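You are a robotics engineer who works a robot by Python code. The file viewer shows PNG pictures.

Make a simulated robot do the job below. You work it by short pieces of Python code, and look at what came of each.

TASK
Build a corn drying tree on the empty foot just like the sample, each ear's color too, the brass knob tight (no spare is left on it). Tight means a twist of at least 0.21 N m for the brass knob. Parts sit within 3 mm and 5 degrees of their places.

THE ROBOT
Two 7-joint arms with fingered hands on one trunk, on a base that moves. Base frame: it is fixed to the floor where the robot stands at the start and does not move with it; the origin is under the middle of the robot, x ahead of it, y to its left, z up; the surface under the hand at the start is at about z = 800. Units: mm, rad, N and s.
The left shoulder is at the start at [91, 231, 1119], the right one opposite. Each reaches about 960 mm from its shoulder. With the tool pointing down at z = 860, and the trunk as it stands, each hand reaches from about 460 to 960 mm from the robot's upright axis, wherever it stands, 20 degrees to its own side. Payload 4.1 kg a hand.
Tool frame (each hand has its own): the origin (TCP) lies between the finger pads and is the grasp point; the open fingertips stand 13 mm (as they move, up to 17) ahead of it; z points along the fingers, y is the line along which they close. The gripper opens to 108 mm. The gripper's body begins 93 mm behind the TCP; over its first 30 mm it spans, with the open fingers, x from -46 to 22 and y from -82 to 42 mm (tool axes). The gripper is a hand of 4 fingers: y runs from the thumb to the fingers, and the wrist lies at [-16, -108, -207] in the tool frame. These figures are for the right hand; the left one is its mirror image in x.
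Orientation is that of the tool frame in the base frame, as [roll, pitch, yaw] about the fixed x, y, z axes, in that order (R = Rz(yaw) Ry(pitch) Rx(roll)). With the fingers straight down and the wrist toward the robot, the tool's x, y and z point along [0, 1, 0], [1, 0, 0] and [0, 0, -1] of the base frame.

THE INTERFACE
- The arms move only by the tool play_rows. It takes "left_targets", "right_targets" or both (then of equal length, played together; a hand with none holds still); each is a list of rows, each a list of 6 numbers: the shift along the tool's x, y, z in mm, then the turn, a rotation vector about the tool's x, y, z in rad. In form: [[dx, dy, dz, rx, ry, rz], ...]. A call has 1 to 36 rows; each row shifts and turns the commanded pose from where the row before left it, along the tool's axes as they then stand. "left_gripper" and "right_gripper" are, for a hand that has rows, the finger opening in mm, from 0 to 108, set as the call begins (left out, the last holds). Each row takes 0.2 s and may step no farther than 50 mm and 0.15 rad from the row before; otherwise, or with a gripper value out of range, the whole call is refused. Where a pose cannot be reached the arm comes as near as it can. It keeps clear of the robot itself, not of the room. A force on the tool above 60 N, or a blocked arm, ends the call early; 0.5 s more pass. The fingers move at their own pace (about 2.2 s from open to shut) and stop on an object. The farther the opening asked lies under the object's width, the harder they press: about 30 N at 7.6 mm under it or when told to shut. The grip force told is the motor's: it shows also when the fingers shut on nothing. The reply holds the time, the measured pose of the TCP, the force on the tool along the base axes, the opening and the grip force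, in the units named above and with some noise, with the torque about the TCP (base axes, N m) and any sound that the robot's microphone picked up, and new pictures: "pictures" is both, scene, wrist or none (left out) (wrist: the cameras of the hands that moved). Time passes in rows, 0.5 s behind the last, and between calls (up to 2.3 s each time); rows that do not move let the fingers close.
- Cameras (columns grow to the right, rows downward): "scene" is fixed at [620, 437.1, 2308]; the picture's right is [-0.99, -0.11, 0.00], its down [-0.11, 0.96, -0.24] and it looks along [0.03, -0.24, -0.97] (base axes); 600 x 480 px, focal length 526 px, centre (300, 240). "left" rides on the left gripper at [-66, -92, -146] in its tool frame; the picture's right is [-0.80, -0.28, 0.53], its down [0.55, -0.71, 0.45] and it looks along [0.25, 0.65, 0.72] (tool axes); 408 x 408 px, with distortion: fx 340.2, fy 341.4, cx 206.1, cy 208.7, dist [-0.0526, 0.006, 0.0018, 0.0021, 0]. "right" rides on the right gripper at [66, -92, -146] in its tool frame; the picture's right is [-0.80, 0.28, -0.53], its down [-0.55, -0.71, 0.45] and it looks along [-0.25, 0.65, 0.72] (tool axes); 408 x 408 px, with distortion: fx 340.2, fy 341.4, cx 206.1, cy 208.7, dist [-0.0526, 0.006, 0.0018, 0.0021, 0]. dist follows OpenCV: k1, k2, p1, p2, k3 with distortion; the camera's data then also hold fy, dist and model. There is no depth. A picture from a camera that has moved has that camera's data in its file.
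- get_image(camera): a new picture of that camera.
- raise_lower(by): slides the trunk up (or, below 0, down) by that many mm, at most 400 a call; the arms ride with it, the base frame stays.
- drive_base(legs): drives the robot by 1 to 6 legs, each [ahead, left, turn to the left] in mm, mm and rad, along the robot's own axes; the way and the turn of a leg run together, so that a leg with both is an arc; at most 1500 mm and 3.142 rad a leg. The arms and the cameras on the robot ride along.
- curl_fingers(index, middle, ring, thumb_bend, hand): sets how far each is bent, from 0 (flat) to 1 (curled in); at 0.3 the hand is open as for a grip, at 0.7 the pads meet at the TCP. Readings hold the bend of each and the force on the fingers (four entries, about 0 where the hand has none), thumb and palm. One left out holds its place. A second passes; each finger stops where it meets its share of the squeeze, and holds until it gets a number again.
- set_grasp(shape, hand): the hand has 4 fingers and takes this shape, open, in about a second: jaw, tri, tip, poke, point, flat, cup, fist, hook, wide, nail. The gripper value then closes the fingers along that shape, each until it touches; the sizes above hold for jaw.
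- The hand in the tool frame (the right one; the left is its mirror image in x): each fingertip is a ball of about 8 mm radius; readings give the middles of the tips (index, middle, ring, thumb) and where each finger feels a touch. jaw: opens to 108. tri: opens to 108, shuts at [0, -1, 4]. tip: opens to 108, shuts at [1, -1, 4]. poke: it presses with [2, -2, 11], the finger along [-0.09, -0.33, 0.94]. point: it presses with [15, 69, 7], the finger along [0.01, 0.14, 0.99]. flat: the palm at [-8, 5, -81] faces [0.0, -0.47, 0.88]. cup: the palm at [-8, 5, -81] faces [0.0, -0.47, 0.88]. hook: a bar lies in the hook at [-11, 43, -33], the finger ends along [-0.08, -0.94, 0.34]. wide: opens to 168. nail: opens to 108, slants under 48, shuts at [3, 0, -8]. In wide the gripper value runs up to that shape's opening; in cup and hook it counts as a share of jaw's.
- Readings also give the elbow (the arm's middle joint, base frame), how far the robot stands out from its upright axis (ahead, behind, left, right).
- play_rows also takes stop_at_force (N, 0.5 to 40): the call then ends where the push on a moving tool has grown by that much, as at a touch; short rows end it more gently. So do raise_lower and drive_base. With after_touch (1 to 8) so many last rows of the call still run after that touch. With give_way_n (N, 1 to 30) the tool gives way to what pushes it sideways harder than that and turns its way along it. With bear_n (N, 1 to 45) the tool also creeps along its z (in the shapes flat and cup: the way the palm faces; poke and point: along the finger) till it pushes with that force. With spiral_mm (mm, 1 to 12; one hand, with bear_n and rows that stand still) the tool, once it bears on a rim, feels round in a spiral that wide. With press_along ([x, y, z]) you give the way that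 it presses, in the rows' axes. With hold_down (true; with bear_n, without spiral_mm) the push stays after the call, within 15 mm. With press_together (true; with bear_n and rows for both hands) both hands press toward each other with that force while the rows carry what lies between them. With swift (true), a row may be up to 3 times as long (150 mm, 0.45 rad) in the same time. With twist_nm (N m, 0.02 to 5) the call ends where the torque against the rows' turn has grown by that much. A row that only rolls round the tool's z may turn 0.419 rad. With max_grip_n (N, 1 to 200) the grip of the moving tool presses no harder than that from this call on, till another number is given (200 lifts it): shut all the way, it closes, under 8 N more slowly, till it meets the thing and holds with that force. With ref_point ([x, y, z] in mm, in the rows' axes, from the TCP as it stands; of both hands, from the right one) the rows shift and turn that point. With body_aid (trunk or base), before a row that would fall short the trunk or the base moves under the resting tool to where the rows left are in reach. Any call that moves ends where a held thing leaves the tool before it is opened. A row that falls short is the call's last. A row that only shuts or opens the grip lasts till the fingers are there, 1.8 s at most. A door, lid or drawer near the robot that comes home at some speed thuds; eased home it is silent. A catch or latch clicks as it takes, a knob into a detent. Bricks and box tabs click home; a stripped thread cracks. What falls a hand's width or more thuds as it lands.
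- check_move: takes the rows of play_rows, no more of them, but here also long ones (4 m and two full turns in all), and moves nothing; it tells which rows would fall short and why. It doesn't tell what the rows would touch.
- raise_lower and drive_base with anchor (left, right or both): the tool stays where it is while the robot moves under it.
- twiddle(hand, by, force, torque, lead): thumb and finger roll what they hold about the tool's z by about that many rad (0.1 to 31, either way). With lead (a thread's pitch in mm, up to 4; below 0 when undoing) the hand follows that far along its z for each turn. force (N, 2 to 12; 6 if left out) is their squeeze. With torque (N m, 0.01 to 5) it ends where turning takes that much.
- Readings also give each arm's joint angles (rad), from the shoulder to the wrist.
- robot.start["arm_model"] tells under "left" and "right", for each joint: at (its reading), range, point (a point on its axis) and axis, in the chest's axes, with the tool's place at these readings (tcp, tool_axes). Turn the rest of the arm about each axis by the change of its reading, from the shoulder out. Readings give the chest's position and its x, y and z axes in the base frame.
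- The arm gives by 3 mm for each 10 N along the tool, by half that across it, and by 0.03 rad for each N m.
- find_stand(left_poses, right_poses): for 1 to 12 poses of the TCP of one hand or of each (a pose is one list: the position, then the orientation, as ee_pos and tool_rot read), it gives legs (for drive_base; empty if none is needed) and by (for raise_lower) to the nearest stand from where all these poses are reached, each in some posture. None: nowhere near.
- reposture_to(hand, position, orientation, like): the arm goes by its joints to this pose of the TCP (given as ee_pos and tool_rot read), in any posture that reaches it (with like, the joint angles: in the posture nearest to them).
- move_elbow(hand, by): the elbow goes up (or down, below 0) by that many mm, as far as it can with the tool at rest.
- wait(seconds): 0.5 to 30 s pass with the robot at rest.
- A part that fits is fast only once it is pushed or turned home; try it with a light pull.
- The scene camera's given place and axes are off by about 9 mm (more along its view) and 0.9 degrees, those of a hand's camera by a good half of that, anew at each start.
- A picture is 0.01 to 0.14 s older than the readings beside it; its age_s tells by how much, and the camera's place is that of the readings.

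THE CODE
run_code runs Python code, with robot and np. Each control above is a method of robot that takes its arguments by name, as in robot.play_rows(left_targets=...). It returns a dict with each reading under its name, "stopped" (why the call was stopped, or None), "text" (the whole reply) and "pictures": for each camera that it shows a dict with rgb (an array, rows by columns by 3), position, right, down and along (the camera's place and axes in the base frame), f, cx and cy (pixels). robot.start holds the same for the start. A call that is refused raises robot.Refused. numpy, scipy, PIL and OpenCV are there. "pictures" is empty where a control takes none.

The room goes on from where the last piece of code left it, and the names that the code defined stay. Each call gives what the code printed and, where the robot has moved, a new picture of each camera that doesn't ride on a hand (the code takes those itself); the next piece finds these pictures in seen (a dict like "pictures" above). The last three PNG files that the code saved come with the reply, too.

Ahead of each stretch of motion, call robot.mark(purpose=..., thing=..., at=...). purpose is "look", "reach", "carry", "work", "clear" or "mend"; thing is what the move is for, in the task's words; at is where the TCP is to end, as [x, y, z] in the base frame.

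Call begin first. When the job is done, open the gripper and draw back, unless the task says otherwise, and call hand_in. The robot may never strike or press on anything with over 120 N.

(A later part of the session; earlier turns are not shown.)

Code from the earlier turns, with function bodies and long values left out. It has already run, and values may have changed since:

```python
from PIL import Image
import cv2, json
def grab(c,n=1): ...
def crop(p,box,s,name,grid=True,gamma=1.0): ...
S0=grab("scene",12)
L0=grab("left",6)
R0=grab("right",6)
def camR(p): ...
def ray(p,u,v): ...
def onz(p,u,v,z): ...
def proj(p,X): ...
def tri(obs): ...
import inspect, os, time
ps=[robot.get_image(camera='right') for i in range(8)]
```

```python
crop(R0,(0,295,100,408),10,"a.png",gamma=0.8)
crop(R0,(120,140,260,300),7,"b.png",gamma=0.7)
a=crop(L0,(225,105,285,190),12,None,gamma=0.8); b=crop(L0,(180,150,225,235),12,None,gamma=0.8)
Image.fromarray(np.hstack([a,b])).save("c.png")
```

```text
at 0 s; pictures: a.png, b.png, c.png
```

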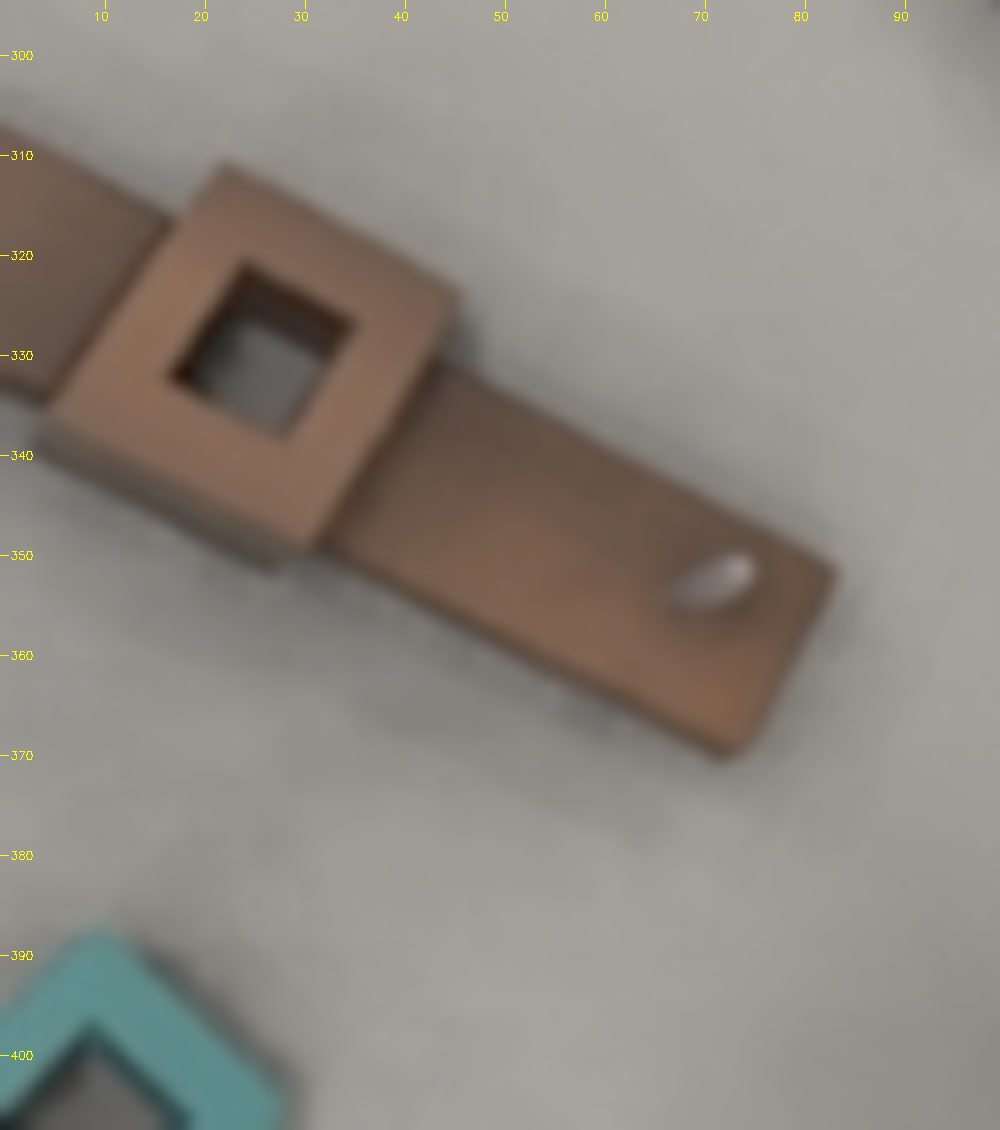

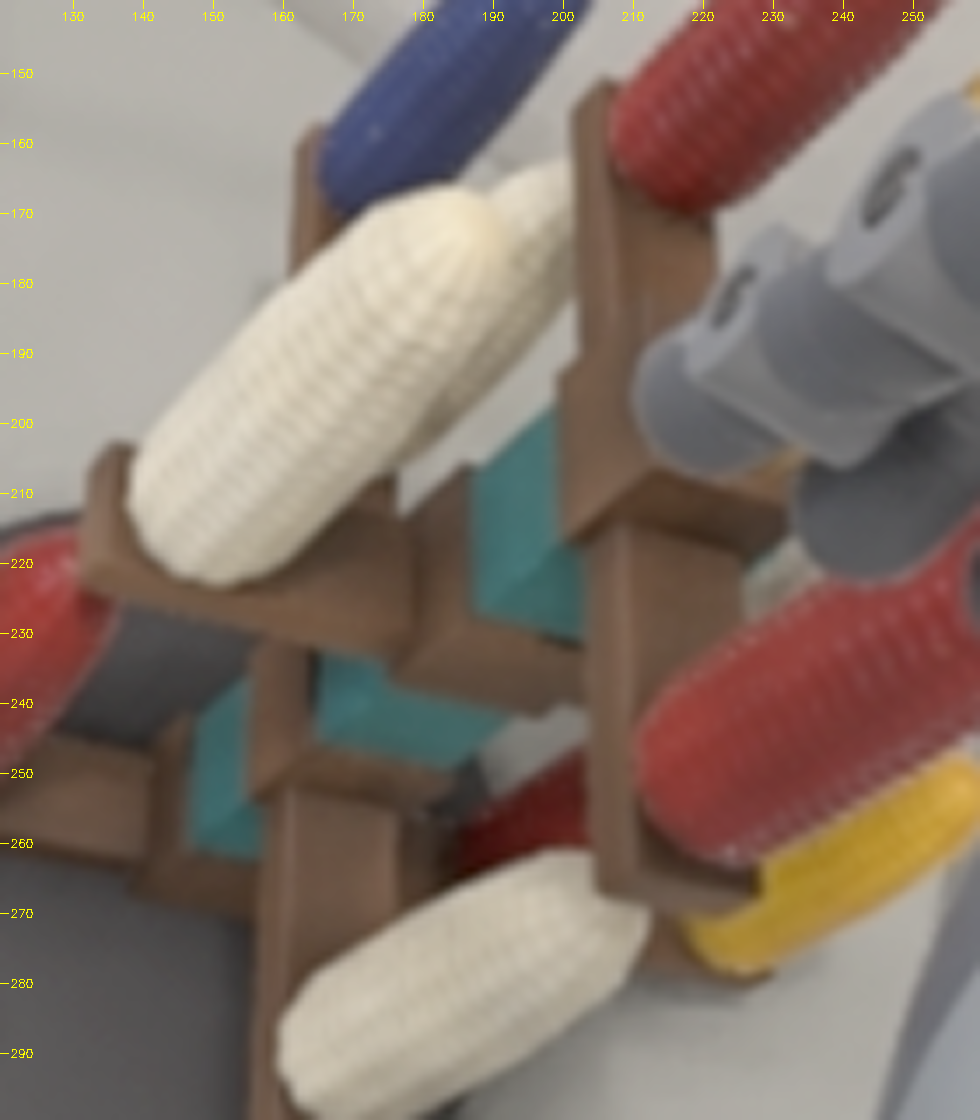

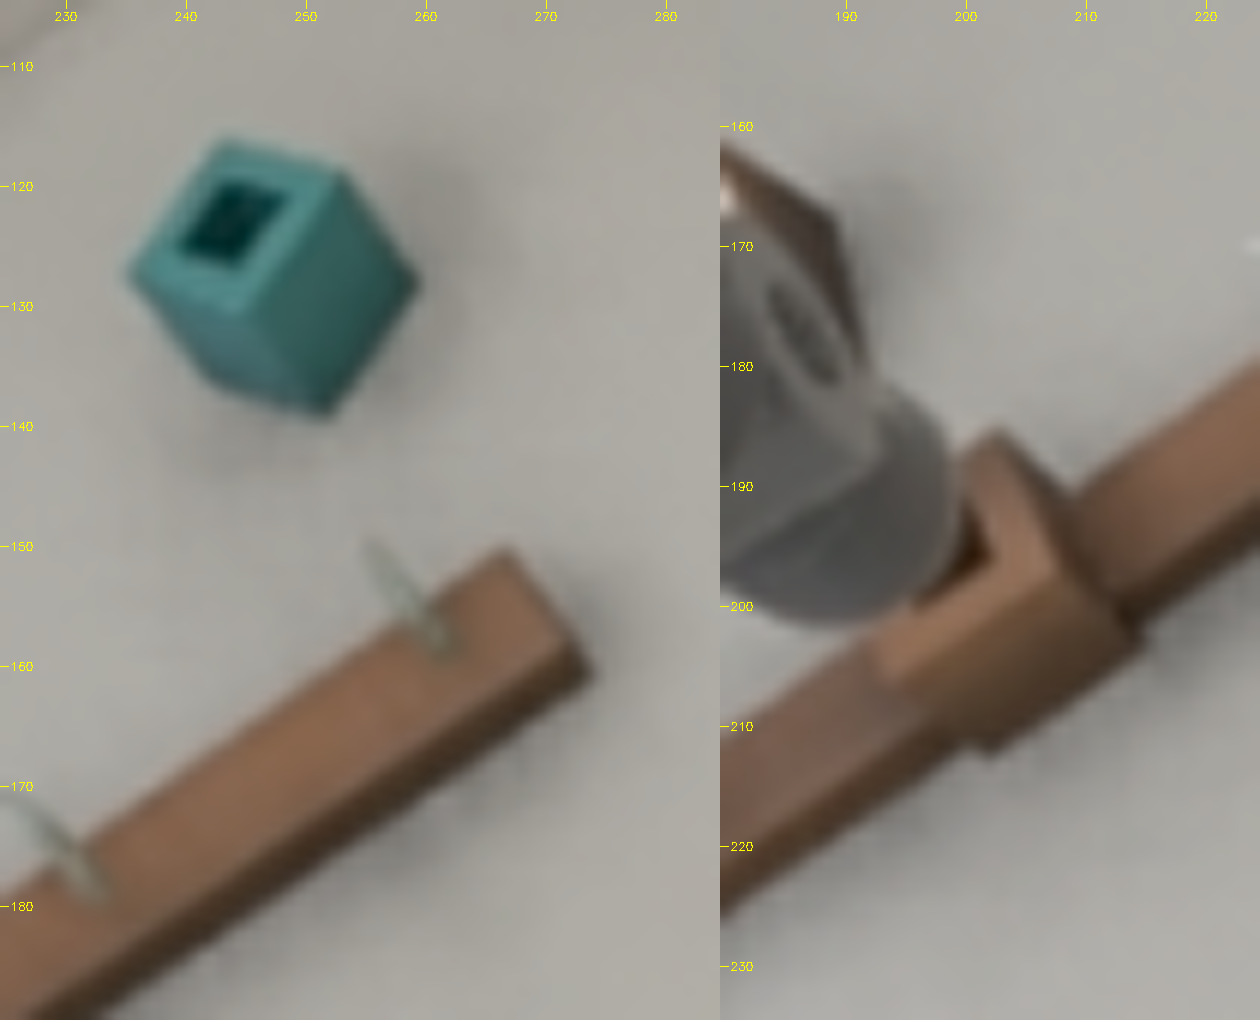

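```python
lib = r'''
import numpy as np, cv2
from PIL import Image
from scipy.spatial.transform import Rotation as Rot
from scipy.optimize import least_squares
from scipy.ndimage import map_coordinates, gaussian_filter
def RV(v): return cv2.Rodrigues(np.asarray(v,float))[0]
def Rz(a): c,s=np.cos(a),np.sin(a); return np.array([[c,-s,0],[s,c,0],[0,0,1.]])
def Ry(a): c,s=np.cos(a),np.sin(a); return np.array([[c,0,s],[0,1,0],[-s,0,c]])
def Rx(a): c,s=np.cos(a),np.sin(a); return np.array([[1,0,0],[0,c,-s],[0,s,c]])
def rpy(r): return Rz(r[2])@Ry(r[1])@Rx(r[0])
D=np.pi/180
P={}; PRI={}
def setp(n,v,s=None):
    P[n]=float(v); PRI[n]=(float(v),s)
def cam(p,Q=None):
    Q=P if Q is None else Q; c=p['cam']; i=p.get('id')
    if '_R' not in p:
        u,_,vt=np.linalg.svd(np.array([p['right'],p['down'],p['along']]).T); p['_R']=u@vt
    R=p['_R']
    t=np.array([Q[c+'.tx'],Q[c+'.ty'],Q[c+'.tz']]); r=np.array([Q[c+'.rx'],Q[c+'.ry'],Q[c+'.rz']])*D
    o=p['position']+R@t; R=R@RV(r)
    if i is not None and (i+'.tx') in Q:
        dr=RV(np.array([Q[i+'.rx'],Q[i+'.ry'],Q[i+'.rz']])*D); c0=p['tcp']
        o=c0+dr@(o-c0)+np.array([Q[i+'.tx'],Q[i+'.ty'],Q[i+'.tz']]); R=dr@R
    return o,R
def pj(p,X,Q=None,oR=None):
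    o,R=cam(p,Q) if oR is None else oR
    c=(np.atleast_2d(X)-o)@R; z=np.maximum(c[:,2],1e-3)
    x,y=c[:,0]/z,c[:,1]/z
    if 'dist' in p:
        k1,k2,p1,p2,k3=p['dist']; r2=np.minimum(x*x+y*y,3.); k=1+k1*r2+k2*r2*r2
        x,y=x*k+2*p1*x*y+p2*(r2+2*x*x), y*k+p1*(r2+2*y*y)+2*p2*x*y
    return np.stack([p['f']*x+p['cx']-.5,p.get('fy',p['f'])*y+p['cy']-.5],1)
def ray(p,u,v):
    o,R=cam(p); fy=p.get('fy',p['f']); u=u+.5; v=v+.5
    if 'dist' in p:
        K=np.array([[p['f'],0,p['cx']],[0,fy,p['cy']],[0,0,1]])
        x,y=cv2.undistortPoints(np.array([[[u,v]]],float),K,np.array(p['dist']))[0,0]
    else: x,y=(u-p['cx'])/p['f'],(v-p['cy'])/fy
    d=R@np.array([x,y,1.]); return o,d/np.linalg.norm(d)
def onz(p,u,v,z):
    o,d=ray(p,u,v); return o+d*(z-o[2])/d[2]
def tri(obs):
    A=np.zeros((3,3));b=np.zeros(3);rs=[]
    for p,u,v in obs:
        o,d=ray(p,u,v);M=np.eye(3)-np.outer(d,d);A+=M;b+=M@o;rs.append((M,o))
    X=np.linalg.solve(A,b); return X,[round(float(np.linalg.norm(M@(X-o))),1) for M,o in rs]
class Track(dict):
    def __init__(s,d): super().__init__(d); s.used=set()
    def __getitem__(s,k): s.used.add(k); return super().__getitem__(k)
def solve(terms,free,iters=8,fs=1.5,verbose=False):
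    """terms: functions Q->residuals (in sigmas); free: names. Robust Gauss-Newton."""
    dep=[]
    for f in terms:
        T=Track(P); f(T); dep.append(T.used)
    used=set().union(*dep); free=[n for n in free if n in used]; ix={n:i for i,n in enumerate(free)}
    N=len(free)
    for it in range(iters):
        H=np.eye(N)*1e-6; g=np.zeros(N); allr=[]
        for f,d in zip(terms,dep):
            r=f(P); ns=[n for n in d if n in ix]; allr.append(r)
            if not ns or not len(r): continue
            J=np.empty((len(r),len(ns)))
            for j,n in enumerate(ns):
                v=P[n]; P[n]=v+1e-3; J[:,j]=(f(P)-r)/1e-3; P[n]=v
            w=1/(1+(r/fs)**2) if getattr(f,'robust',True) else np.ones(len(r))
            w=w*getattr(f,'w',1.)
            ii=[ix[n] for n in ns]; H[np.ix_(ii,ii)]+=J.T@(J*w[:,None]); g[ii]+=J.T@(w*r)
        for n in free:
            m,s=PRI[n]
            if s: H[ix[n],ix[n]]+=1/s**2; g[ix[n]]+=(P[n]-m)/s**2
        dx=-np.linalg.solve(H,g)
        for n in free: P[n]+=dx[ix[n]]
        if verbose: print(it,np.sqrt(np.mean(np.concatenate(allr)**2)),abs(dx).max())
        if abs(dx).max()<3e-3: break
    sd=np.sqrt(np.diag(np.linalg.inv(H)))
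    return dict(zip(free,sd))
def show(sd,pre=''):
    cur=None;s=''
    for n in sd:
        if not n.startswith(pre): continue
        a,b=n.split('.',1)
        if a!=cur: s+='\n'+a+':'; cur=a
        s+=f' {b}={P[n]:.2f}({sd[n]:.2f})'
    print(s.strip())
'''
open('lib1.py','w').write(lib); exec(lib)
for c,(st,sr) in dict(scene=(6,0.6),left=(3,0.35),right=(3,0.35)).items():
    for k in ['tx','ty','tz']: setp(c+'.'+k,0,st)
    for k in ['rx','ry','rz']: setp(c+'.'+k,0,sr)
for n,(u,v,z) in dict(h1=(22,310.5,822),h2=(45.7,323.8,822),h3=(28,349.5,822),h4=(4,336,822),o1=(24,320.3,822),o2=(35.3,326.8,822),o3=(28,338.4,822),o4=(16.2,332,822),e1=(83.5,351.6,810),e2=(73.5,370,810),pin=(68,354.5,810),sB=(9.5,387,830),sB2=(29,404.5,830)).items():
    print(n,onz(R0,u,v,z))
for n,(u,v,z) in dict(c1=(243,116,830),c2=(253,118.7,830),c3=(244.5,130.5,830),c4=(235,127.3,830),c2b=(259.7,128.2,800),c3b=(251.8,139.8,800),e1=(266.7,150,810),e2=(271.5,157.7,810),e2b=(274,161,800),p2=(262,159,810),p1=(233,179.5,810),h1=(202.7,185,822),h2=(207.8,196,822),h2b=(215,203.3,800),h3=(193,206,822),h3b=(202,212.8,800)).items():
    print(n,onz(L0,u,v,z))
```

```text
h1 [ 590.2 -285.5  822. ]
h2 [ 589.5 -317.   822. ]
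h3 [ 556.6 -315.1  822. ]
h4 [ 557.8 -284.8  822. ]
o1 [ 581.8 -293.6  822. ]
o2 [ 581.3 -308.5  822. ]
o3 [ 566.8 -308.5  822. ]
o4 [ 567.1 -293.5  822. ]
e1 [ 584.1 -375.   810. ]
e2 [ 560.7 -374.4  810. ]
pin [ 573.2 -359.7  810. ]
sB [ 515.9 -318.8  830. ]
sB2 [ 509.1 -345.5  830. ]
c1 [906.2  44.1 830. ]
c2 [882.5  31.8 830. ]
c3 [869.8  56.4 830. ]
c4 [893.3  68.  830. ]
c2b [883.7  31.4 800. ]
c3b [870.2  55.7 800. ]
e1 [815.6  43.1 810. ]
e2 [793.8  43.7 810. ]
e2b [793.3  43.4 800. ]
p2 [804.2  58.4 810. ]
p1 [803.6 121.1 810. ]
h1 [824.9 174.1 822. ]
h2 [794.4 173.2 822. ]
h2b [789.8 172.9 800. ]
h3 [795.1 206.7 822. ]
h3b [788.7 203.2 800. ]
at 0 s; pictures: none, as the robot has not moved
```

```python
lib2 = r'''
OBJ={}   # name -> type
def opose(n,Q):
    R=Rz(Q[n+'.yaw']*D) if (n+'.yaw') in Q else np.eye(3)
    if (n+'.rx') in Q: R=RV(np.array([Q[n+'.rx'],Q[n+'.ry'],0])*D)@R
    z=Q[n+'.z'] if (n+'.z') in Q else 0.
    base=OBJ[n].get('on')
    if base=='table': z=z+Q['tab.z']
    if base=='rack': z=z+Q['tab.z']+Q['rack.h']
    return np.array([Q[n+'.x'],Q[n+'.y'],z]),R
def pose_of(n,Q):
    o=OBJ[n]
    if 'fn' in o: return o['fn'](Q)
    return opose(n,Q)
def rect(a,b,z,x0=0): 
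    c=[(x0+a,b,z),(x0-a,b,z),(x0-a,-b,z),(x0+a,-b,z)]; return [(c[i],c[(i+1)%4]) for i in range(4)]
def vert(a,b,z0,z1): return [((sa*a,sb*b,z0),(sa*a,sb*b,z1)) for sa in(1,-1) for sb in(1,-1)]
def segs(t,Q):
    if t in('long','short'):
        hw,hh,ho,aw,at,L=Q['bar.hw'],Q['bar.hh'],Q['bar.ho'],Q['bar.aw'],Q['bar.at'],Q['bar.L'+t[0]]
        s=rect(hw,hw,hh)+rect(ho,ho,hh)+vert(hw,hw,0,hh)+[((-hw,k*hw,0),(hw,k*hw,0)) for k in(1,-1)]; n=[8]*4+[4]*4+[5]*4+[8]*2
        m=14 if t=='long' else 8
        for sx in(1,-1):
            for z in(0,at):
                s+=[((sx*hw,k*aw,z),(sx*L,k*aw,z)) for k in(1,-1)]+[((sx*L,-aw,z),(sx*L,aw,z))]; n+=[m,m,5]
            s+=[((sx*L,k*aw,0),(sx*L,k*aw,at)) for k in(1,-1)]; n+=[2,2]
        return s,n
    if t=='sp':
        hw,h,ho=Q['sp.hw'],Q['sp.h'],Q['bar.ho']
        return rect(hw,hw,h)+rect(ho,ho,h)+rect(hw,hw,0)+vert(hw,hw,0,h),[7]*4+[4]*4+[7]*4+[7]*4
    if t=='post':
        w,h=Q['post.w'],Q['post.h']
        return rect(w,w,h)+vert(w,w,Q['foot.t'],h),[4]*4+[24]*4
    if t=='rack':
        return rect(Q['rack.a'],Q['rack.b'],Q['rack.h']),[12,30,12,30]
    return [],[]
EZ=np.array([0,.03,.08,.2,.35,.5,.65,.78,.87,.94,.98,1.])
def profile(t,Q):
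    if t=='ear': return EZ*Q['ear.h'],np.array([Q['ear.r%d'%i] for i in range(len(EZ))])
    if t=='knob': return np.array([Q['knob.z%d'%i] for i in range(NK)]),np.array([Q['knob.r%d'%i] for i in range(NK)])
def pins(t,Q):
    if t=='long': return [Q['bar.p1'],-Q['bar.p1'],Q['bar.p2'],-Q['bar.p2']]
    if t=='short': return [Q['bar.p1'],-Q['bar.p1']]
    return []
def cylsil(c,x,y,r,z0,z1,n):
    v=c[:2]-np.array([x,y]); d=np.linalg.norm(v); a=np.arctan2(v[1],v[0]); b=np.arccos(min(r/d,1))
    z=z0+(z1-z0)*(np.arange(n)+.5)/n; Ps=[]
    for s in(1,-1): Ps.append(np.c_[np.full(n,x+r*np.cos(a+s*b)),np.full(n,y+r*np.sin(a+s*b)),z])
    return np.vstack(Ps),np.tile([0,0,1.],(2*n,1))
def circ(r,z,n,x=0):
    a=np.arange(n)*2*np.pi/n
    return np.c_[x+r*np.cos(a),r*np.sin(a),np.full(n,z)],np.c_[-np.sin(a),np.cos(a),np.zeros(n)]
def local_pts(t,Q,c):
    Ps=[];Ts=[];kind=[]
    s,n=segs(t,Q)
    if s:
        s=np.array(s,float); n=np.array(n); idx=np.repeat(np.arange(len(n)),n); k=np.concatenate([(np.arange(m)+1)/(m+1) for m in n])
        d=s[:,1]-s[:,0]; Ps.append(s[idx,0]+d[idx]*k[:,None]); Ts.append((d/np.linalg.norm(d,axis=1)[:,None])[idx]); kind+=[0]*len(idx)
    for x in pins(t,Q):
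        a,b=cylsil(c,x,0,Q['bar.pr'],Q['bar.at']+1,Q['bar.at']+Q['bar.ph']-3,5); Ps.append(a);Ts.append(b); kind+=[1]*len(a)
    if t=='post':
        a,b=cylsil(c,0,0,Q['post.sr'],Q['post.h']+1,Q['post.h']+Q['post.sh']-1,4); Ps.append(a);Ts.append(b); kind+=[1]*len(a)
        a,b=circ(Q['post.sr'],Q['post.h']+Q['post.sh'],10); Ps.append(a);Ts.append(b); kind+=[1]*len(a)
    if t=='foot':
        for z in(0,Q['foot.t']):
            a,b=circ(Q['foot.r'],z,48); Ps.append(a);Ts.append(b); kind+=[0]*48
    if t in('ear','knob'):
        zz,rr=profile(t,Q); w=(np.arange(2)+.5)/2
        z=(zz[:-1,None]+np.diff(zz)[:,None]*w).ravel(); r=(rr[:-1,None]+np.diff(rr)[:,None]*w).ravel(); sl=np.repeat(np.diff(rr)/np.maximum(np.diff(zz),1e-3),2)
        d=np.hypot(c[0],c[1]); a0=np.arctan2(c[1],c[0]); q=(r+sl*(c[2]-z))/d
        ok=np.abs(q)<0.97; b=np.arccos(np.clip(q,-.999,.999))
        for sg in(1,-1):
            a=a0+sg*b; p=np.c_[r*np.cos(a),r*np.sin(a),z]; nn=np.c_[np.cos(a),np.sin(a),-sl]
            tt=np.cross(nn,c-p); Ps.append(p); Ts.append(tt/np.linalg.norm(tt,axis=1)[:,None]); kind+=list(np.where(ok,2,-1))
        for j in ([0,1,2,len(zz)-2] if t=='ear' else [0]):
            a,b=circ(rr[j],zz[j],16); Ps.append(a); Ts.append(b); kind+=[3]*16
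    return np.vstack(Ps),np.vstack(Ts),np.array(kind)
def inside(t,X,m=0.15,Q=None):
    Q=P; x,y,z=np.abs(X[...,0]),np.abs(X[...,1]),X[...,2]
    if t in('long','short'):
        hw,hh,ho,aw,at,L=Q['bar.hw'],Q['bar.hh'],Q['bar.ho'],Q['bar.aw'],Q['bar.at'],Q['bar.L'+t[0]]
        r=(z>m)&(((x<hw-m)&(y<hw-m)&(z<hh-m))|((x<L-m)&(y<aw-m)&(z<at-m)))&~((x<ho+m)&(y<ho+m))
        for p in pins(t,Q)[::2]: r|=(np.hypot(x-p,y)<Q['bar.pr']-m)&(z>0)&(z<at+Q['bar.ph'])
        return r
    if t=='sp': return (z>m)&(z<Q['sp.h']-m)&(np.maximum(x,y)<Q['sp.hw']-m)&(np.maximum(x,y)>Q['bar.ho']+m)
    if t=='post': return (z>0)&(((z<Q['post.h']-m)&(np.maximum(x,y)<Q['post.w']-m))|((z<Q['post.h']+Q['post.sh']-m)&(np.hypot(x,y)<Q['post.sr']-m)))
    if t=='foot': return (z>m)&(z<Q['foot.t']-m)&(np.hypot(x,y)<Q['foot.r']-m)
    if t=='rack': return (z>m)&(z<Q['rack.h']-m)&(x<Q['rack.a']-m)&(y<Q['rack.b']-m)
    zz,rr=profile(t,Q); return (z>zz[0]+m)&(z<zz[-1]-m)&(np.hypot(x,y)<np.interp(z,zz,rr)-m)
BR=dict(long=150,short=80,sp=40,post=260,foot=85,rack=250,ear=90,knob=80)
def wpts(n,Q,o):
    t,R=pose_of(n,Q); a,b,k=local_pts(OBJ[n]['t'],Q,R.T@(o-t)); return a@R.T+t,b@R.T,k
def visible(p,n,occ):
    o,_=cam(p); X,T,k=wpts(n,P,o); uv=pj(p,X); H,W=p['rgb'].shape[:2]
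    ok=(k>=0)&(uv[:,0]>3)&(uv[:,0]<W-4)&(uv[:,1]>3)&(uv[:,1]<H-4)&((X-o)@cam(p)[1][:,2]>30)
    d=o-X; d/=np.linalg.norm(d,axis=1)[:,None]
    st=np.r_[np.arange(.4,6,.5),np.arange(6,330,2.)]
    for m in set(list(occ)+[n]):
        if not ok.any(): break
        t,R=pose_of(m,P); ty=OBJ[m]['t']; v=t-X; s=np.clip((v*d).sum(1),0,330); near=ok&(np.linalg.norm(v-d*s[:,None],axis=1)<BR[ty])
        if not near.any(): continue
        Y=(X[near,None]+d[near,None]*st[None,:,None]-t)@R
        ok[np.where(near)[0][inside(ty,Y,0.12 if m==n else -0.3 if ty in('ear','knob') else 0.12).any(1)]]=False
    if (k==3).any():  # rims of turned things: keep only those on the outline
        t,R=pose_of(n,P); i=np.where(ok&(k==3))[0]
        Y=(X[i,None]-d[i,None]*st[None,:60,None]-t)@R; ok[i[inside(OBJ[n]['t'],Y,0.15).any(1)]]=False
    if 'mask' in p:
        i=np.where(ok)[0]; ok[i[p['mask'][np.round(uv[i,1]).astype(int),np.round(uv[i,0]).astype(int)]>0]]=False
    return X,T,k,uv,ok
def feat(p):
    if '_f' not in p:
        a=p['rgb'].astype(float); y=a@[.3,.59,.11]
        p['_f']=np.stack([y,1.3*(a[...,0]-y),1.3*(a[...,2]-y)],0)
    return p['_f']
def measure(p,n,occ=(),w=2.,thr=3.,sig=0.35,sep=2.6,kinds=(0,1,2,3)):
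    X,T,k,uv,ok=visible(p,n,occ); t2=pj(p,X+T*.1)-uv; ln=np.linalg.norm(t2,axis=1); t2/=ln[:,None]+1e-12; nr=np.c_[-t2[:,1],t2[:,0]]
    i=np.where(ok)[0]
    if not len(i): return None
    dv=uv[i][None]-uv[i][:,None]; dn=np.abs((dv*nr[i][:,None]).sum(2)); dt=np.abs((dv*t2[i][:,None]).sum(2)); par=np.abs(t2[i]@t2[i].T)>.9
    clash=((dn>.7)&(dn<sep)&(dt<6)&par).any(1) if OBJ[n]['t'] not in('ear','knob') else np.zeros(len(i),bool)
    i=i[~clash&np.isin(k[i],kinds)]
    if not len(i): return None
    s=np.arange(-w-1,w+1.01,.25); F=feat(p); pr=0
    for a in(-.8,0,.8):
        q=uv[i,None]+nr[i,None]*s[None,:,None]+t2[i,None]*a
        pr=pr+np.stack([map_coordinates(f,[q[...,1],q[...,0]],order=1,mode='nearest') for f in F],-1)/3
    g=np.linalg.norm(pr[:,6:]-pr[:,:-6],axis=2)/1.5; sg=s[3:-3]
    gw=g*np.exp(-(sg/(w*1.3))**2/2); pk=(g[:,1:-1]>=g[:,2:])&(g[:,1:-1]>=g[:,:-2]); j=np.argmax(gw[:,1:-1]*pk,1)+1; r=np.arange(len(i))
    good=pk[r,j-1]&(g[r,j]>thr); den=g[r,j-1]-2*g[r,j]+g[r,j+1]; off=sg[j]+.25*np.clip(.5*(g[r,j-1]-g[r,j+1])/np.minimum(den,-1e-9),-1,1)
    i=i[good]; q=uv[i]+nr[i]*off[good,None]; nn=nr[i]; sgm=sig*np.sqrt(1+(6/g[r,j][good])**2)
    if not len(i): return None
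    def f(Q):
        oR=cam(p,Q); X,_,_=wpts(n,Q,oR[0]); return ((pj(p,X[i],Q,oR)-q)*nn).sum(1)/sgm
    f.q=q; f.p=p; f.n=n; f.sg=sgm; return f
def ptterm(p,fn,u,v,sig=0.6):
    def f(Q): return (pj(p,fn(Q),Q)[0]-[u,v])/sig
    f.p=p; f.n='pt'; f.robust=False; return f
def lp(n,fn): 
    def g(Q):
        t,R=pose_of(n,Q); return R@np.array(fn(Q) if callable(fn) else fn,float)+t
    return g
def overlay(p,names,box,s,name=None,occ=None,terms=(),gamma=.8,extra=None):
    im=crop(p,box,s,None,gamma=gamma); tf=lambda uv:((uv-box[:2]+.5)*s)
    for n in names:
        X,T,k,uv,ok=visible(p,n,names if occ is None else occ); t2=pj(p,X+T*.1)-uv; t2/=np.linalg.norm(t2,axis=1)[:,None]+1e-12
        for a,t in zip(tf(uv[ok]),t2[ok]): cv2.line(im,tuple(np.round((a-t*3)*16).astype(int).tolist()),tuple(np.round((a+t*3)*16).astype(int).tolist()),(0,255,0),1,cv2.LINE_AA,4)
    for f in terms:
        if f is not None and f.p is p and hasattr(f,'q'):
            for a in tf(f.q): cv2.circle(im,(int(a[0]),int(a[1])),1,(255,0,255),-1)
    if extra is not None:
        for a in tf(pj(p,extra)): cv2.drawMarker(im,(int(a[0]),int(a[1])),(0,255,255),cv2.MARKER_CROSS,9,1)
    if name: Image.fromarray(im).save(name)
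    return im
def addobj(n,t,x,y,yaw=None,on='table',z=None,s=15):
    OBJ[n]=dict(t=t,on=on); setp(n+'.x',x,s); setp(n+'.y',y,s)
    if yaw is not None: setp(n+'.yaw',yaw,15)
    if z is not None: setp(n+'.z',z,10)
'''
open('lib2.py','w').write(lib2); exec(lib2)
setp('tab.z',800,4)
for k,v,s in [('bar.hw',16,2),('bar.hh',24,4),('bar.ho',7.4,1),('bar.aw',11.3,2),('bar.at',10,2),('bar.Ll',144,5),('bar.Ls',74,4),('bar.p1',60,4),('bar.p2',128,6),('bar.pr',2,1),('bar.ph',22,5),
   ('sp.hw',13.5,2),('sp.h',30,4),('post.w',7,1),('post.h',215,20),('post.sr',4,1),('post.sh',16,5),('foot.r',80,5),('foot.t',8,3),('rack.a',70,5),('rack.b',226,10),('rack.h',12,5),('ear.h',75,10)]: setp(k,v,s)
for i,r in enumerate([10,12.5,14,15,15,14.5,13.5,11.5,9.5,7,4,.5]): setp('ear.r%d'%i,r,1.5)
addobj('lg1','long',405,-180,90); addobj('lg2','long',803,189,90); addobj('sh1','short',497,-465,90); addobj('sh2','short',574,-301,90)
addobj('spA','sp',885,-498,0); addobj('spB','sp',500,-328,-15); addobj('spC','sp',888,50,27)
addobj('F','foot',852,-172); OBJ['post']=dict(t='post',fn=lambda Q:(np.array([Q['F.x'],Q['F.y'],Q['tab.z']]),Rz(Q['F.yaw']*D))); setp('F.yaw',18,15)
addobj('SF','foot',740,-390,15)
def lvl(k,Q): return Q['tab.z']+Q['foot.t']+Q['SF.dz']+k*(Q['bar.hh']+Q['sp.h'])
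setp('SF.dz',0,5)
def mk(k,dz,da): return lambda Q:(np.array([Q['SF.x'],Q['SF.y'],lvl(k,Q)+(Q['bar.hh'] if dz else 0)]),Rz((Q['SF.yaw']+da)*D))
for k in range(4):
    OBJ['Sb%d'%k]=dict(t='long' if k<2 else 'short',fn=mk(k,0,90 if k%2==0 else 0))
    if k<3: OBJ['Ss%d'%k]=dict(t='sp',fn=mk(k,1,0))
    for j in range(4 if k<2 else 2):
        def fe(Q,k=k,j=j):
            t,R=pose_of('Sb%d'%k,Q); return t+R@np.array([pins(OBJ['Sb%d'%k]['t'],Q)[j],0,Q['bar.at']]),np.eye(3)
        OBJ['Se%d%d'%(k,j)]=dict(t='ear',fn=fe)
SAMPLE=[n for n in OBJ if n.startswith('S')]
top=lambda Q:(0,0,Q['bar.hh']); stp=lambda Q:(0,0,Q['sp.h'])
def endc(sx,sy,L): return lambda Q:(sx*Q[L],sy*Q['bar.aw'],Q['bar.at'])
PT=[ptterm(S0,lp('lg1',top),399,167.5),ptterm(S0,lp('lg2',top),256,272.3),ptterm(S0,lp('sh1',top),376.3,78.7),ptterm(S0,lp('sh2',top),347,123.7),
 ptterm(S0,lp('spA',stp),255.5,55.5),ptterm(S0,lp('spB',stp),371.7,117.7),ptterm(S0,lp('spC',stp),233.5,223),
 ptterm(S0,lp('lg1',endc(-1,0,'bar.Ll')),401,126),ptterm(S0,lp('lg2',endc(-1,0,'bar.Ll')),263,225.3),ptterm(S0,lp('lg2',endc(1,0,'bar.Ll')),250.2,323),
 ptterm(S0,lp('sh1',endc(-1,0,'bar.Ls')),377.3,61.7),ptterm(S0,lp('sh1',endc(1,0,'bar.Ls')),373.8,103),ptterm(S0,lp('sh2',endc(-1,0,'bar.Ls')),348.8,105.2),ptterm(S0,lp('sh2',endc(1,0,'bar.Ls')),344.7,148.3),
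 ptterm(R0,lp('sh2',top),25.8,329.4),ptterm(R0,lp('sh2',endc(-1,-1,'bar.Ls')),83.5,351.6),ptterm(R0,lp('sh2',endc(-1,1,'bar.Ls')),73.5,370),
 ptterm(L0,lp('spC',stp),243.7,123),ptterm(L0,lp('lg2',endc(-1,-1,'bar.Ll')),266.7,150),ptterm(L0,lp('lg2',endc(-1,1,'bar.Ll')),271.5,157.7),
 ptterm(L0,lp('lg2',lambda Q:(-Q['bar.hw'],Q['bar.hw'],Q['bar.hh'])),207.8,196),ptterm(L0,lp('lg2',lambda Q:(-Q['bar.hw'],Q['bar.hw'],0)),215,203.3),
 ptterm(L0,lp('lg2',lambda Q:(-Q['bar.p2'],0,Q['bar.at'])),262,159),ptterm(L0,lp('lg2',lambda Q:(-Q['bar.p1'],0,Q['bar.at'])),233,179.5),ptterm(L0,lp('lg2',lambda Q:(-Q['bar.p1'],0,Q['bar.at']+Q['bar.ph'])),224,169.7),
 ptterm(S0,lp('F',lambda Q:(0,0,Q['foot.t'])),254,155,1),ptterm(R0,lp('F',lambda Q:(0,0,Q['foot.t'])),63.3,132.5,1),ptterm(L0,lp('F',lambda Q:(0,0,Q['foot.t'])),362,57,1),
 ptterm(R0,lp('F',lambda Q:(0,0,Q['post.h'])),102,28.5,1),ptterm(R0,lp('F',lambda Q:(0,0,Q['post.h']+Q['post.sh'])),106.3,17.5,1),ptterm(S0,lp('F',lambda Q:(0,0,Q['post.h']+Q['post.sh'])),245.7,122.7,1),
 ptterm(S0,lp('Sb0',endc(1,0,'bar.Ll')),310,132.5,1),ptterm(S0,lp('Sb1',endc(1,0,'bar.Ll')),251,93.5,1.5),
 ptterm(R0,lp('Sb0',endc(1,1,'bar.Ll')),49.5,244,1),ptterm(R0,lp('Sb1',endc(-1,1,'bar.Ll')),157,356,1),ptterm(R0,lp('Sb1',endc(1,1,'bar.Ll')),165.5,157,1),
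 ptterm(R0,lp('Sb3',endc(-1,1,'bar.Ls')),211,266,1),ptterm(R0,lp('Sb3',endc(1,1,'bar.Ls')),206.5,151,1),ptterm(R0,lp('Sb2',endc(1,1,'bar.Ls')),135,220.5,1.5),
 ptterm(S0,lp('Sb3',endc(-1,1,'bar.Ls')),322.3,57.3,1),ptterm(S0,lp('Sb3',endc(1,1,'bar.Ls')),272,68.5,1),
 ptterm(R0,lp('Se30',lambda Q:(0,0,Q['ear.h'])),265.5,112,1.5)]
sd=solve(PT,list(P),iters=15); show(sd)
print(np.round([np.abs(f(P)).max() for f in PT],1))
ALL=list(OBJ)
overlay(R0,ALL,(0,0,300,408),3,"a.png"); overlay(S0,ALL,(220,20,420,200),6,"b.png"); overlay(L0,ALL,(150,0,408,240),4,"c.png");
```

```text
scene: tx=-3.29(5.39) ty=-0.04(5.42) tz=-2.30(5.20) rx=-0.03(0.21) ry=-0.64(0.21) rz=0.63(0.30)
left: tx=1.64(2.55) ty=1.84(2.59) tz=-2.31(2.64) rx=-0.12(0.27) ry=0.24(0.26) rz=0.21(0.28)
right: tx=-1.57(2.44) ty=-2.03(2.46) tz=3.67(2.53) rx=-0.09(0.26) ry=-0.05(0.24) rz=-0.36(0.25)
tab: z=803.62(3.03)
bar: hw=15.69(1.11) hh=27.57(1.26) aw=11.43(0.38) at=9.74(1.20) Ll=143.45(0.88) Ls=73.06(0.60) p1=65.62(1.02) p2=128.03(1.33) ph=30.99(1.60)
sp: h=30.19(1.34)
post: h=213.73(2.76) sh=15.36(1.72)
foot: t=12.94(2.22)
ear: h=90.84(2.13)
lg1: x=408.25(3.13) y=-175.00(3.22) yaw=89.79(1.06)
lg2: x=794.82(3.33) y=183.93(2.78) yaw=89.74(0.49)
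sh1: x=496.27(3.18) y=-462.25(3.38) yaw=89.67(1.08)
sh2: x=573.78(2.63) y=-300.67(2.64) yaw=89.71(0.59)
spA: x=882.53(3.89) y=-506.33(4.15) yaw=0.00(15.00)
spB: x=501.25(3.23) y=-327.49(3.54) yaw=-15.00(15.00)
spC: x=876.85(3.53) y=47.31(2.84) yaw=27.00(15.00)
F: x=850.25(3.17) y=-177.89(2.75) yaw=18.00(15.00)
SF: x=737.26(2.93) y=-396.42(2.81) yaw=21.45(0.41) dz=4.72(2.96)
[0.3 0.4 0.4 0.5 0.1 0.  0.6 0.2 0.4 0.3 0.3 0.2 0.2 0.2 0.3 0.2 0.4 0.6 0.5 1.  0.7 0.7 0.2 0.8 0.7 0.9 1.1 0.7 0.2 0.3 0.6 0.5 0.3 0.5 0.2 1.  0.6 0.3 0.3
 0.9 0.7 1.1]
at 0 s; pictures: a.png, b.png, c.png
```

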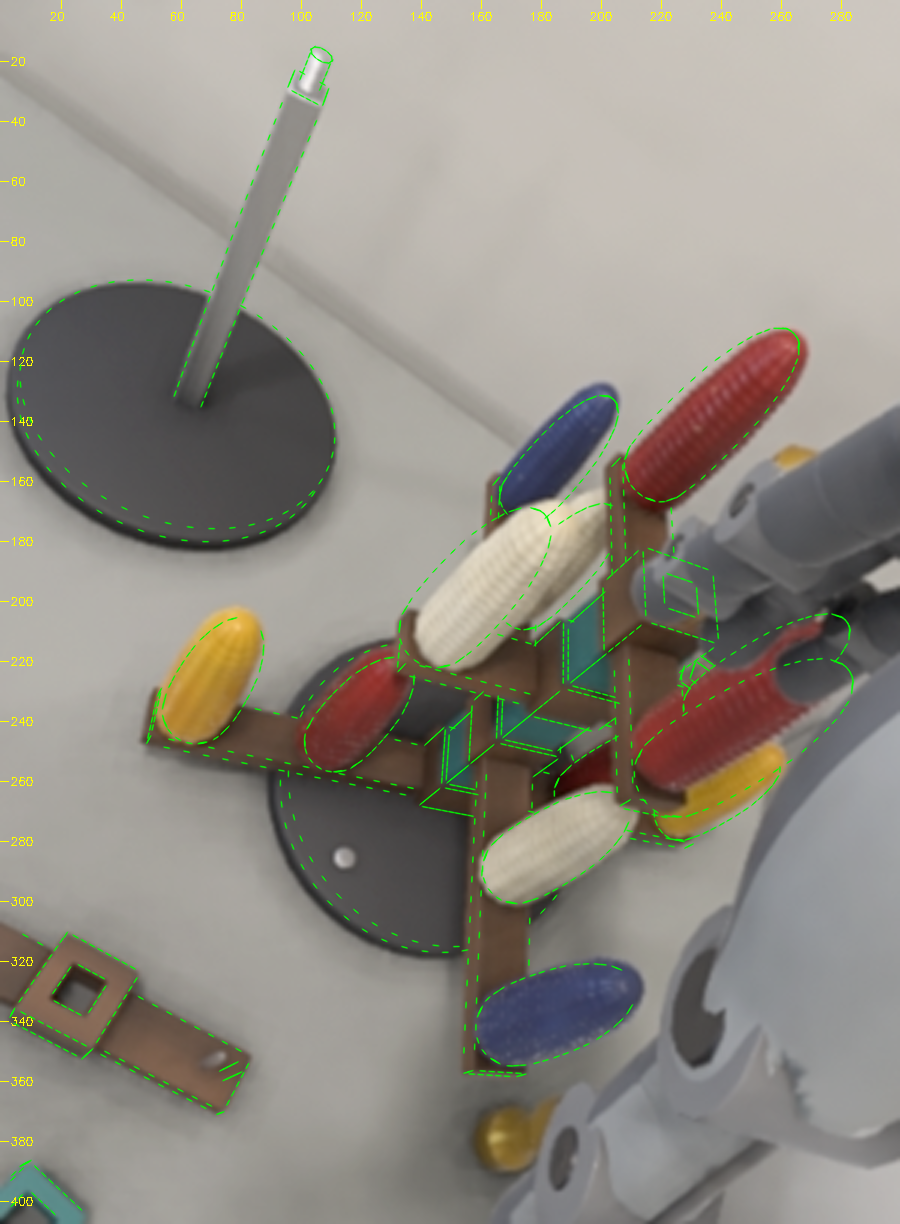

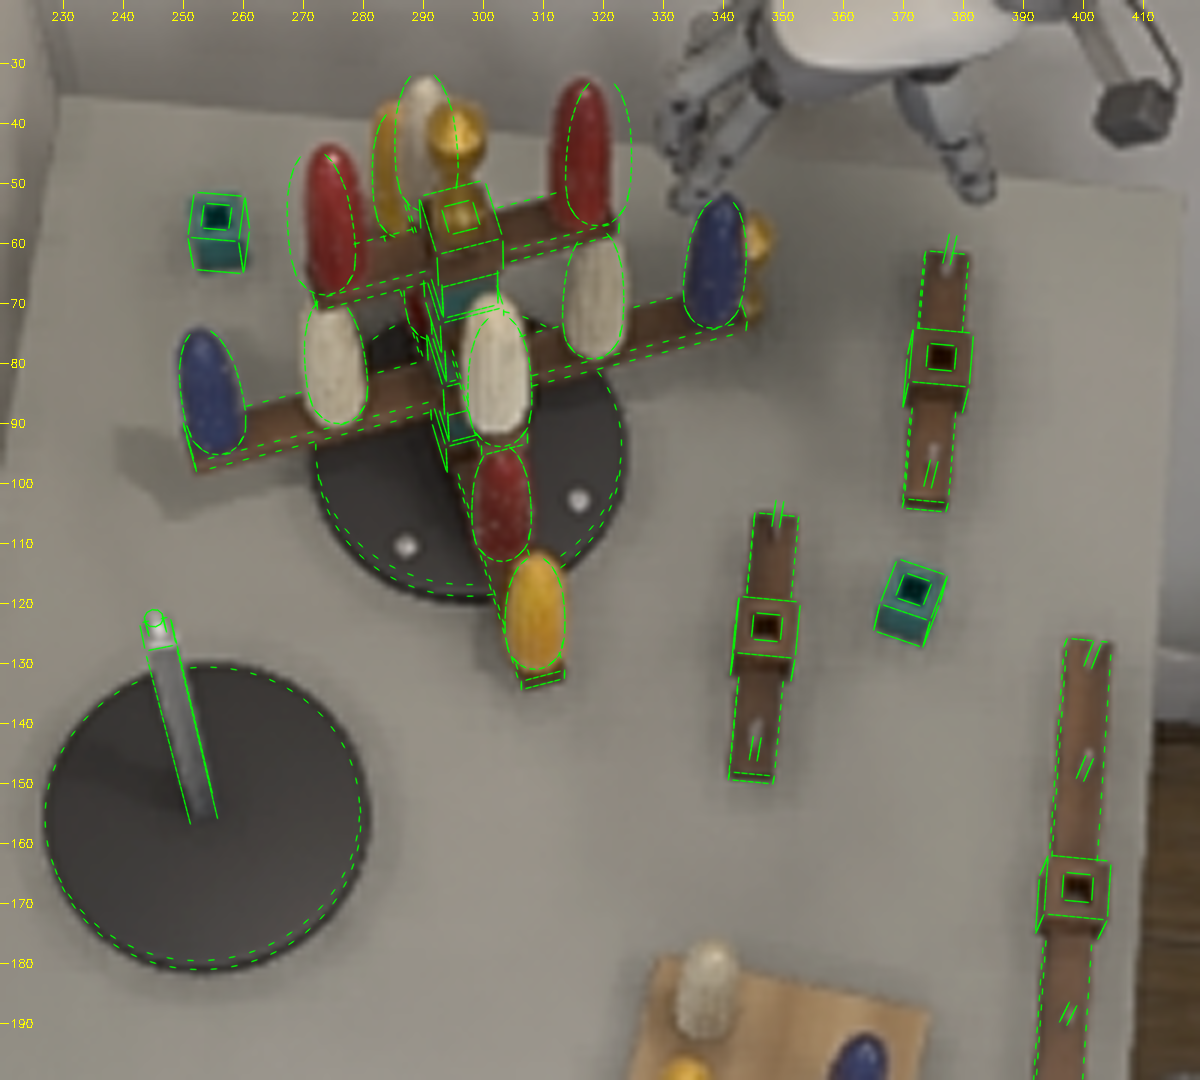

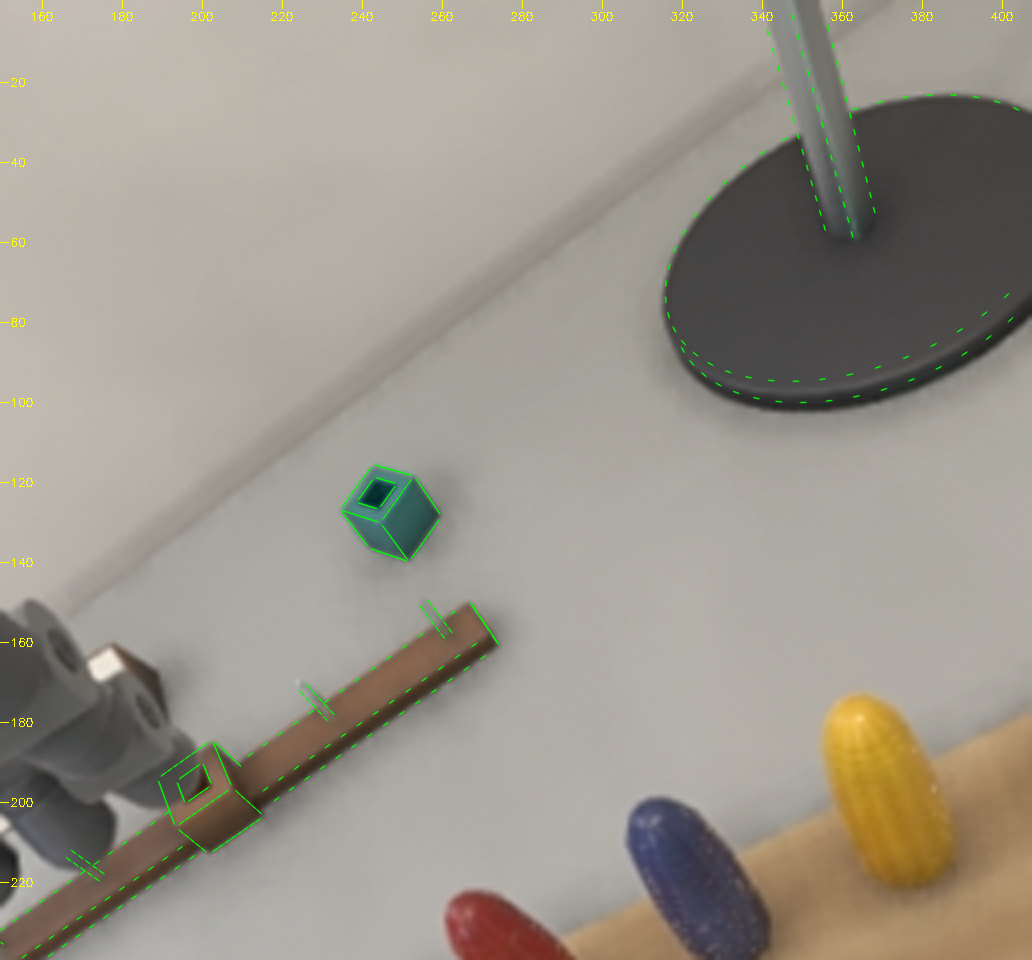

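```python
def pins(t,Q):
    if t=='long': return [Q['bar.p1'],-Q['bar.p1'],Q['bar.p2'],-Q['bar.p2']]
    if t=='short': return [Q['bar.ps'],-Q['bar.ps']]
    return []
setp('bar.ps',58,3); PRI['ear.h']=(90,10); P['foot.r']=83; P['foot.t']=10; P['SF.dz']+=3;PRI['bar.ph']=(30,5)
def polymask(p,polys):
    m=np.zeros(p['rgb'].shape[:2],np.uint8)
    for q in polys: cv2.fillPoly(m,[np.array(q,np.int32)],1)
    p['mask']=m
polymask(R0,[[(208,196),(228,168),(245,148),(300,122),(330,110),(408,110),(408,408),(160,408),(185,358),(215,322),(240,298),(252,250),(262,228),(232,226),(215,211)]])
polymask(L0,[[(0,120),(60,108),(110,112),(170,148),(202,185),(199,203),(180,220),(152,232),(175,285),(195,330),(230,355),(252,400),(250,408),(0,408)]])
polymask(S0,[[(327,20),(327,50),(335,56),(350,42),(378,55),(420,48),(420,0),(340,0)],[(349,220),(375,207),(430,195),(430,245),(355,243)]])
# rack ears
RK=dict(f0=('white',337.3,184.5),f1=('yellow',333.2,203.5),f2=('blue',328.6,224),f3=('red',324,244.5),f4=('white',319.3,265.3),f5=('red',314.6,286.3),f6=('yellow',309.6,308),
        n0=('blue',362.2,199.5),n1=('red',357.7,219.5),n2=('white',353.3,240.5),n3=('yellow',349.2,261),n4=('blue',344.6,282),n5=('white',340,303.3),n6=('red',335.2,325))
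for n,(c,u,v) in RK.items():
    X=onz(S0,u,v,860); addobj(n,'ear',X[0],X[1],on='rack'); OBJ[n]['col']=c; print(n,c,X)
addobj('RK','rack',568,110,-6.5)
PT2=[ptterm(S0,lp('RK',lambda Q,a=a,b=b:(a*Q['rack.a'],b*Q['rack.b'],Q['rack.h'])),u,v,1) for a,b,u,v in[(1,-1,329,179),(-1,-1,374.5,188.5),(-1,1,343,338),(1,1,295,327.5)]]
for n,(u,v) in dict(f1=(371.5,197),f2=(324,220.5),f3=(280.5,241.5),f4=(240,260.5),f5=(203,278),n1=(379.5,265),n2=(327,287.5),n3=(279,307),n4=(235,324.5)).items():
    PT2+= [ptterm(L0,lp(n,(0,0,42)),u,v,1.5),ptterm(S0,lp(n,(0,0,42)),RK[n][1],RK[n][2],1)]
sd=solve(PT2,[n for n in P if n.split('.')[0] in list(RK)+['RK','rack']]); 
ALL=list(OBJ)
def terms_for(views,w=2.,**kw):
    T=[]
    for p,names in views:
        occ=p.get('occ',ALL)
        for n in names:
            f=measure(p,n,occ,w=w,**kw)
            if f is not None and len(f.q)>=3: f.w=min(1,30/len(f.q))**.5; T.append(f)
    return T
V0=[(S0,ALL),(R0,SAMPLE+['F','post','sh2','spB']),(L0,['F','post','spC','lg2','RK']+list(RK))]
t=time.time()
for w in(3,2,1.5):
    T=terms_for(V0,w); sd=solve(T+PT,list(P),iters=3); print(w,time.time()-t,np.sqrt(np.mean(np.concatenate([f(P)*f.sg for f in T])**2)))
show(sd)
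overlay(R0,ALL,(0,0,300,408),3,"a.png",terms=T); overlay(S0,ALL,(220,100,420,345),4,"b.png",terms=T); overlay(L0,ALL,(150,0,408,380),3,"c.png",terms=T);
```

```text
f0 white [587.7 -92.  860. ]
f1 yellow [594.4 -33.1 860. ]
f2 blue [602.   29.4 860. ]
f3 red [609.5  90.7 860. ]
f4 white [617.  151.7 860. ]
f5 red [624.3 212.1 860. ]
f6 yellow [632.1 273.4 860. ]
n0 blue [512.2 -53.5 860. ]
n1 red [520.4   7.7 860. ]
n2 white [528.   70.7 860. ]
n3 yellow [534.7 130.9 860. ]
n4 blue [542.5 191.6 860. ]
n5 white [550.1 252.  860. ]
n6 red [558.  312.3 860. ]
3 5.91591739654541 0.8142226827821608
2 11.50064206123352 0.4706647755786585
1.5 17.86483120918274 0.3898781753493559
scene: tx=0.07(2.58) ty=-11.23(2.60) tz=-6.75(4.58) rx=-0.51(0.07) ry=-0.82(0.06) rz=0.69(0.19)
left: tx=3.16(1.83) ty=0.20(1.82) tz=-3.21(1.79) rx=-0.25(0.12) ry=-0.05(0.11) rz=0.21(0.14)
right: tx=-5.40(1.89) ty=-2.80(1.89) tz=3.41(1.84) rx=0.00(0.11) ry=0.31(0.09) rz=-0.20(0.14)
tab: z=802.18(2.50)
bar: hw=15.62(0.08) hh=28.19(0.23) ho=7.35(0.10) aw=11.51(0.07) at=11.08(0.18) Ll=144.45(0.56) Ls=72.96(0.29) p1=67.36(0.26) p2=128.91(0.48) pr=2.01(0.19) ph=31.81(1.39)
sp: hw=13.81(0.08) h=29.47(0.23)
post: w=6.70(0.07) h=214.85(0.89) sr=3.59(0.21) sh=17.40(0.49)
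foot: r=83.61(0.32) t=10.60(0.26)
rack: a=69.77(0.29) b=227.25(0.90) h=13.74(0.51)
ear: h=95.63(0.50) r0=9.50(0.45) r1=12.64(0.09) r2=14.18(0.07) r3=14.80(0.09) r4=14.35(0.10) r5=14.29(0.09) r6=13.16(0.09) r7=11.99(0.08) r8=10.37(0.13) r9=7.52(0.15) r10=4.13(0.36) r11=0.91(0.52)
lg1: x=409.83(1.79) y=-171.81(1.91) yaw=89.75(0.24)
lg2: x=796.54(2.18) y=185.87(2.16) yaw=89.60(0.21)
sh1: x=497.31(2.19) y=-458.53(2.36) yaw=89.37(0.33)
sh2: x=575.20(1.91) y=-298.64(1.95) yaw=89.81(0.24)
spA: x=883.65(2.82) y=-504.37(2.78) yaw=13.74(3.54)
spB: x=502.08(1.93) y=-325.50(1.99) yaw=-15.86(0.89)
spC: x=879.80(2.25) y=48.63(2.16) yaw=27.73(0.92)
F: x=850.10(2.17) y=-177.26(2.12) yaw=19.13(0.69)
SF: x=738.10(2.22) y=-392.84(2.26) yaw=21.69(0.20) dz=8.00(0.29)
bar: ps=57.51(0.22)
f0: x=587.86(1.74) y=-91.64(1.76)
f1: x=595.73(1.74) y=-30.49(1.72)
f2: x=603.07(1.77) y=30.52(1.75)
f3: x=610.57(1.82) y=91.28(1.81)
f4: x=618.67(1.89) y=152.58(1.89)
f5: x=625.63(1.99) y=213.01(2.01)
f6: x=634.08(2.10) y=274.19(2.14)
n0: x=512.77(1.71) y=-52.25(1.74)
n1: x=520.18(1.71) y=8.91(1.70)
n2: x=528.22(1.75) y=70.10(1.75)
n3: x=535.73(1.81) y=130.77(1.82)
n4: x=543.50(1.90) y=191.58(1.92)
n5: x=550.70(2.01) y=252.43(2.06)
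n6: x=558.74(2.15) y=313.72(2.21)
RK: x=572.31(1.81) y=111.72(1.84) yaw=-7.21(0.20)
at 0 s; pictures: a.png, b.png, c.png
```

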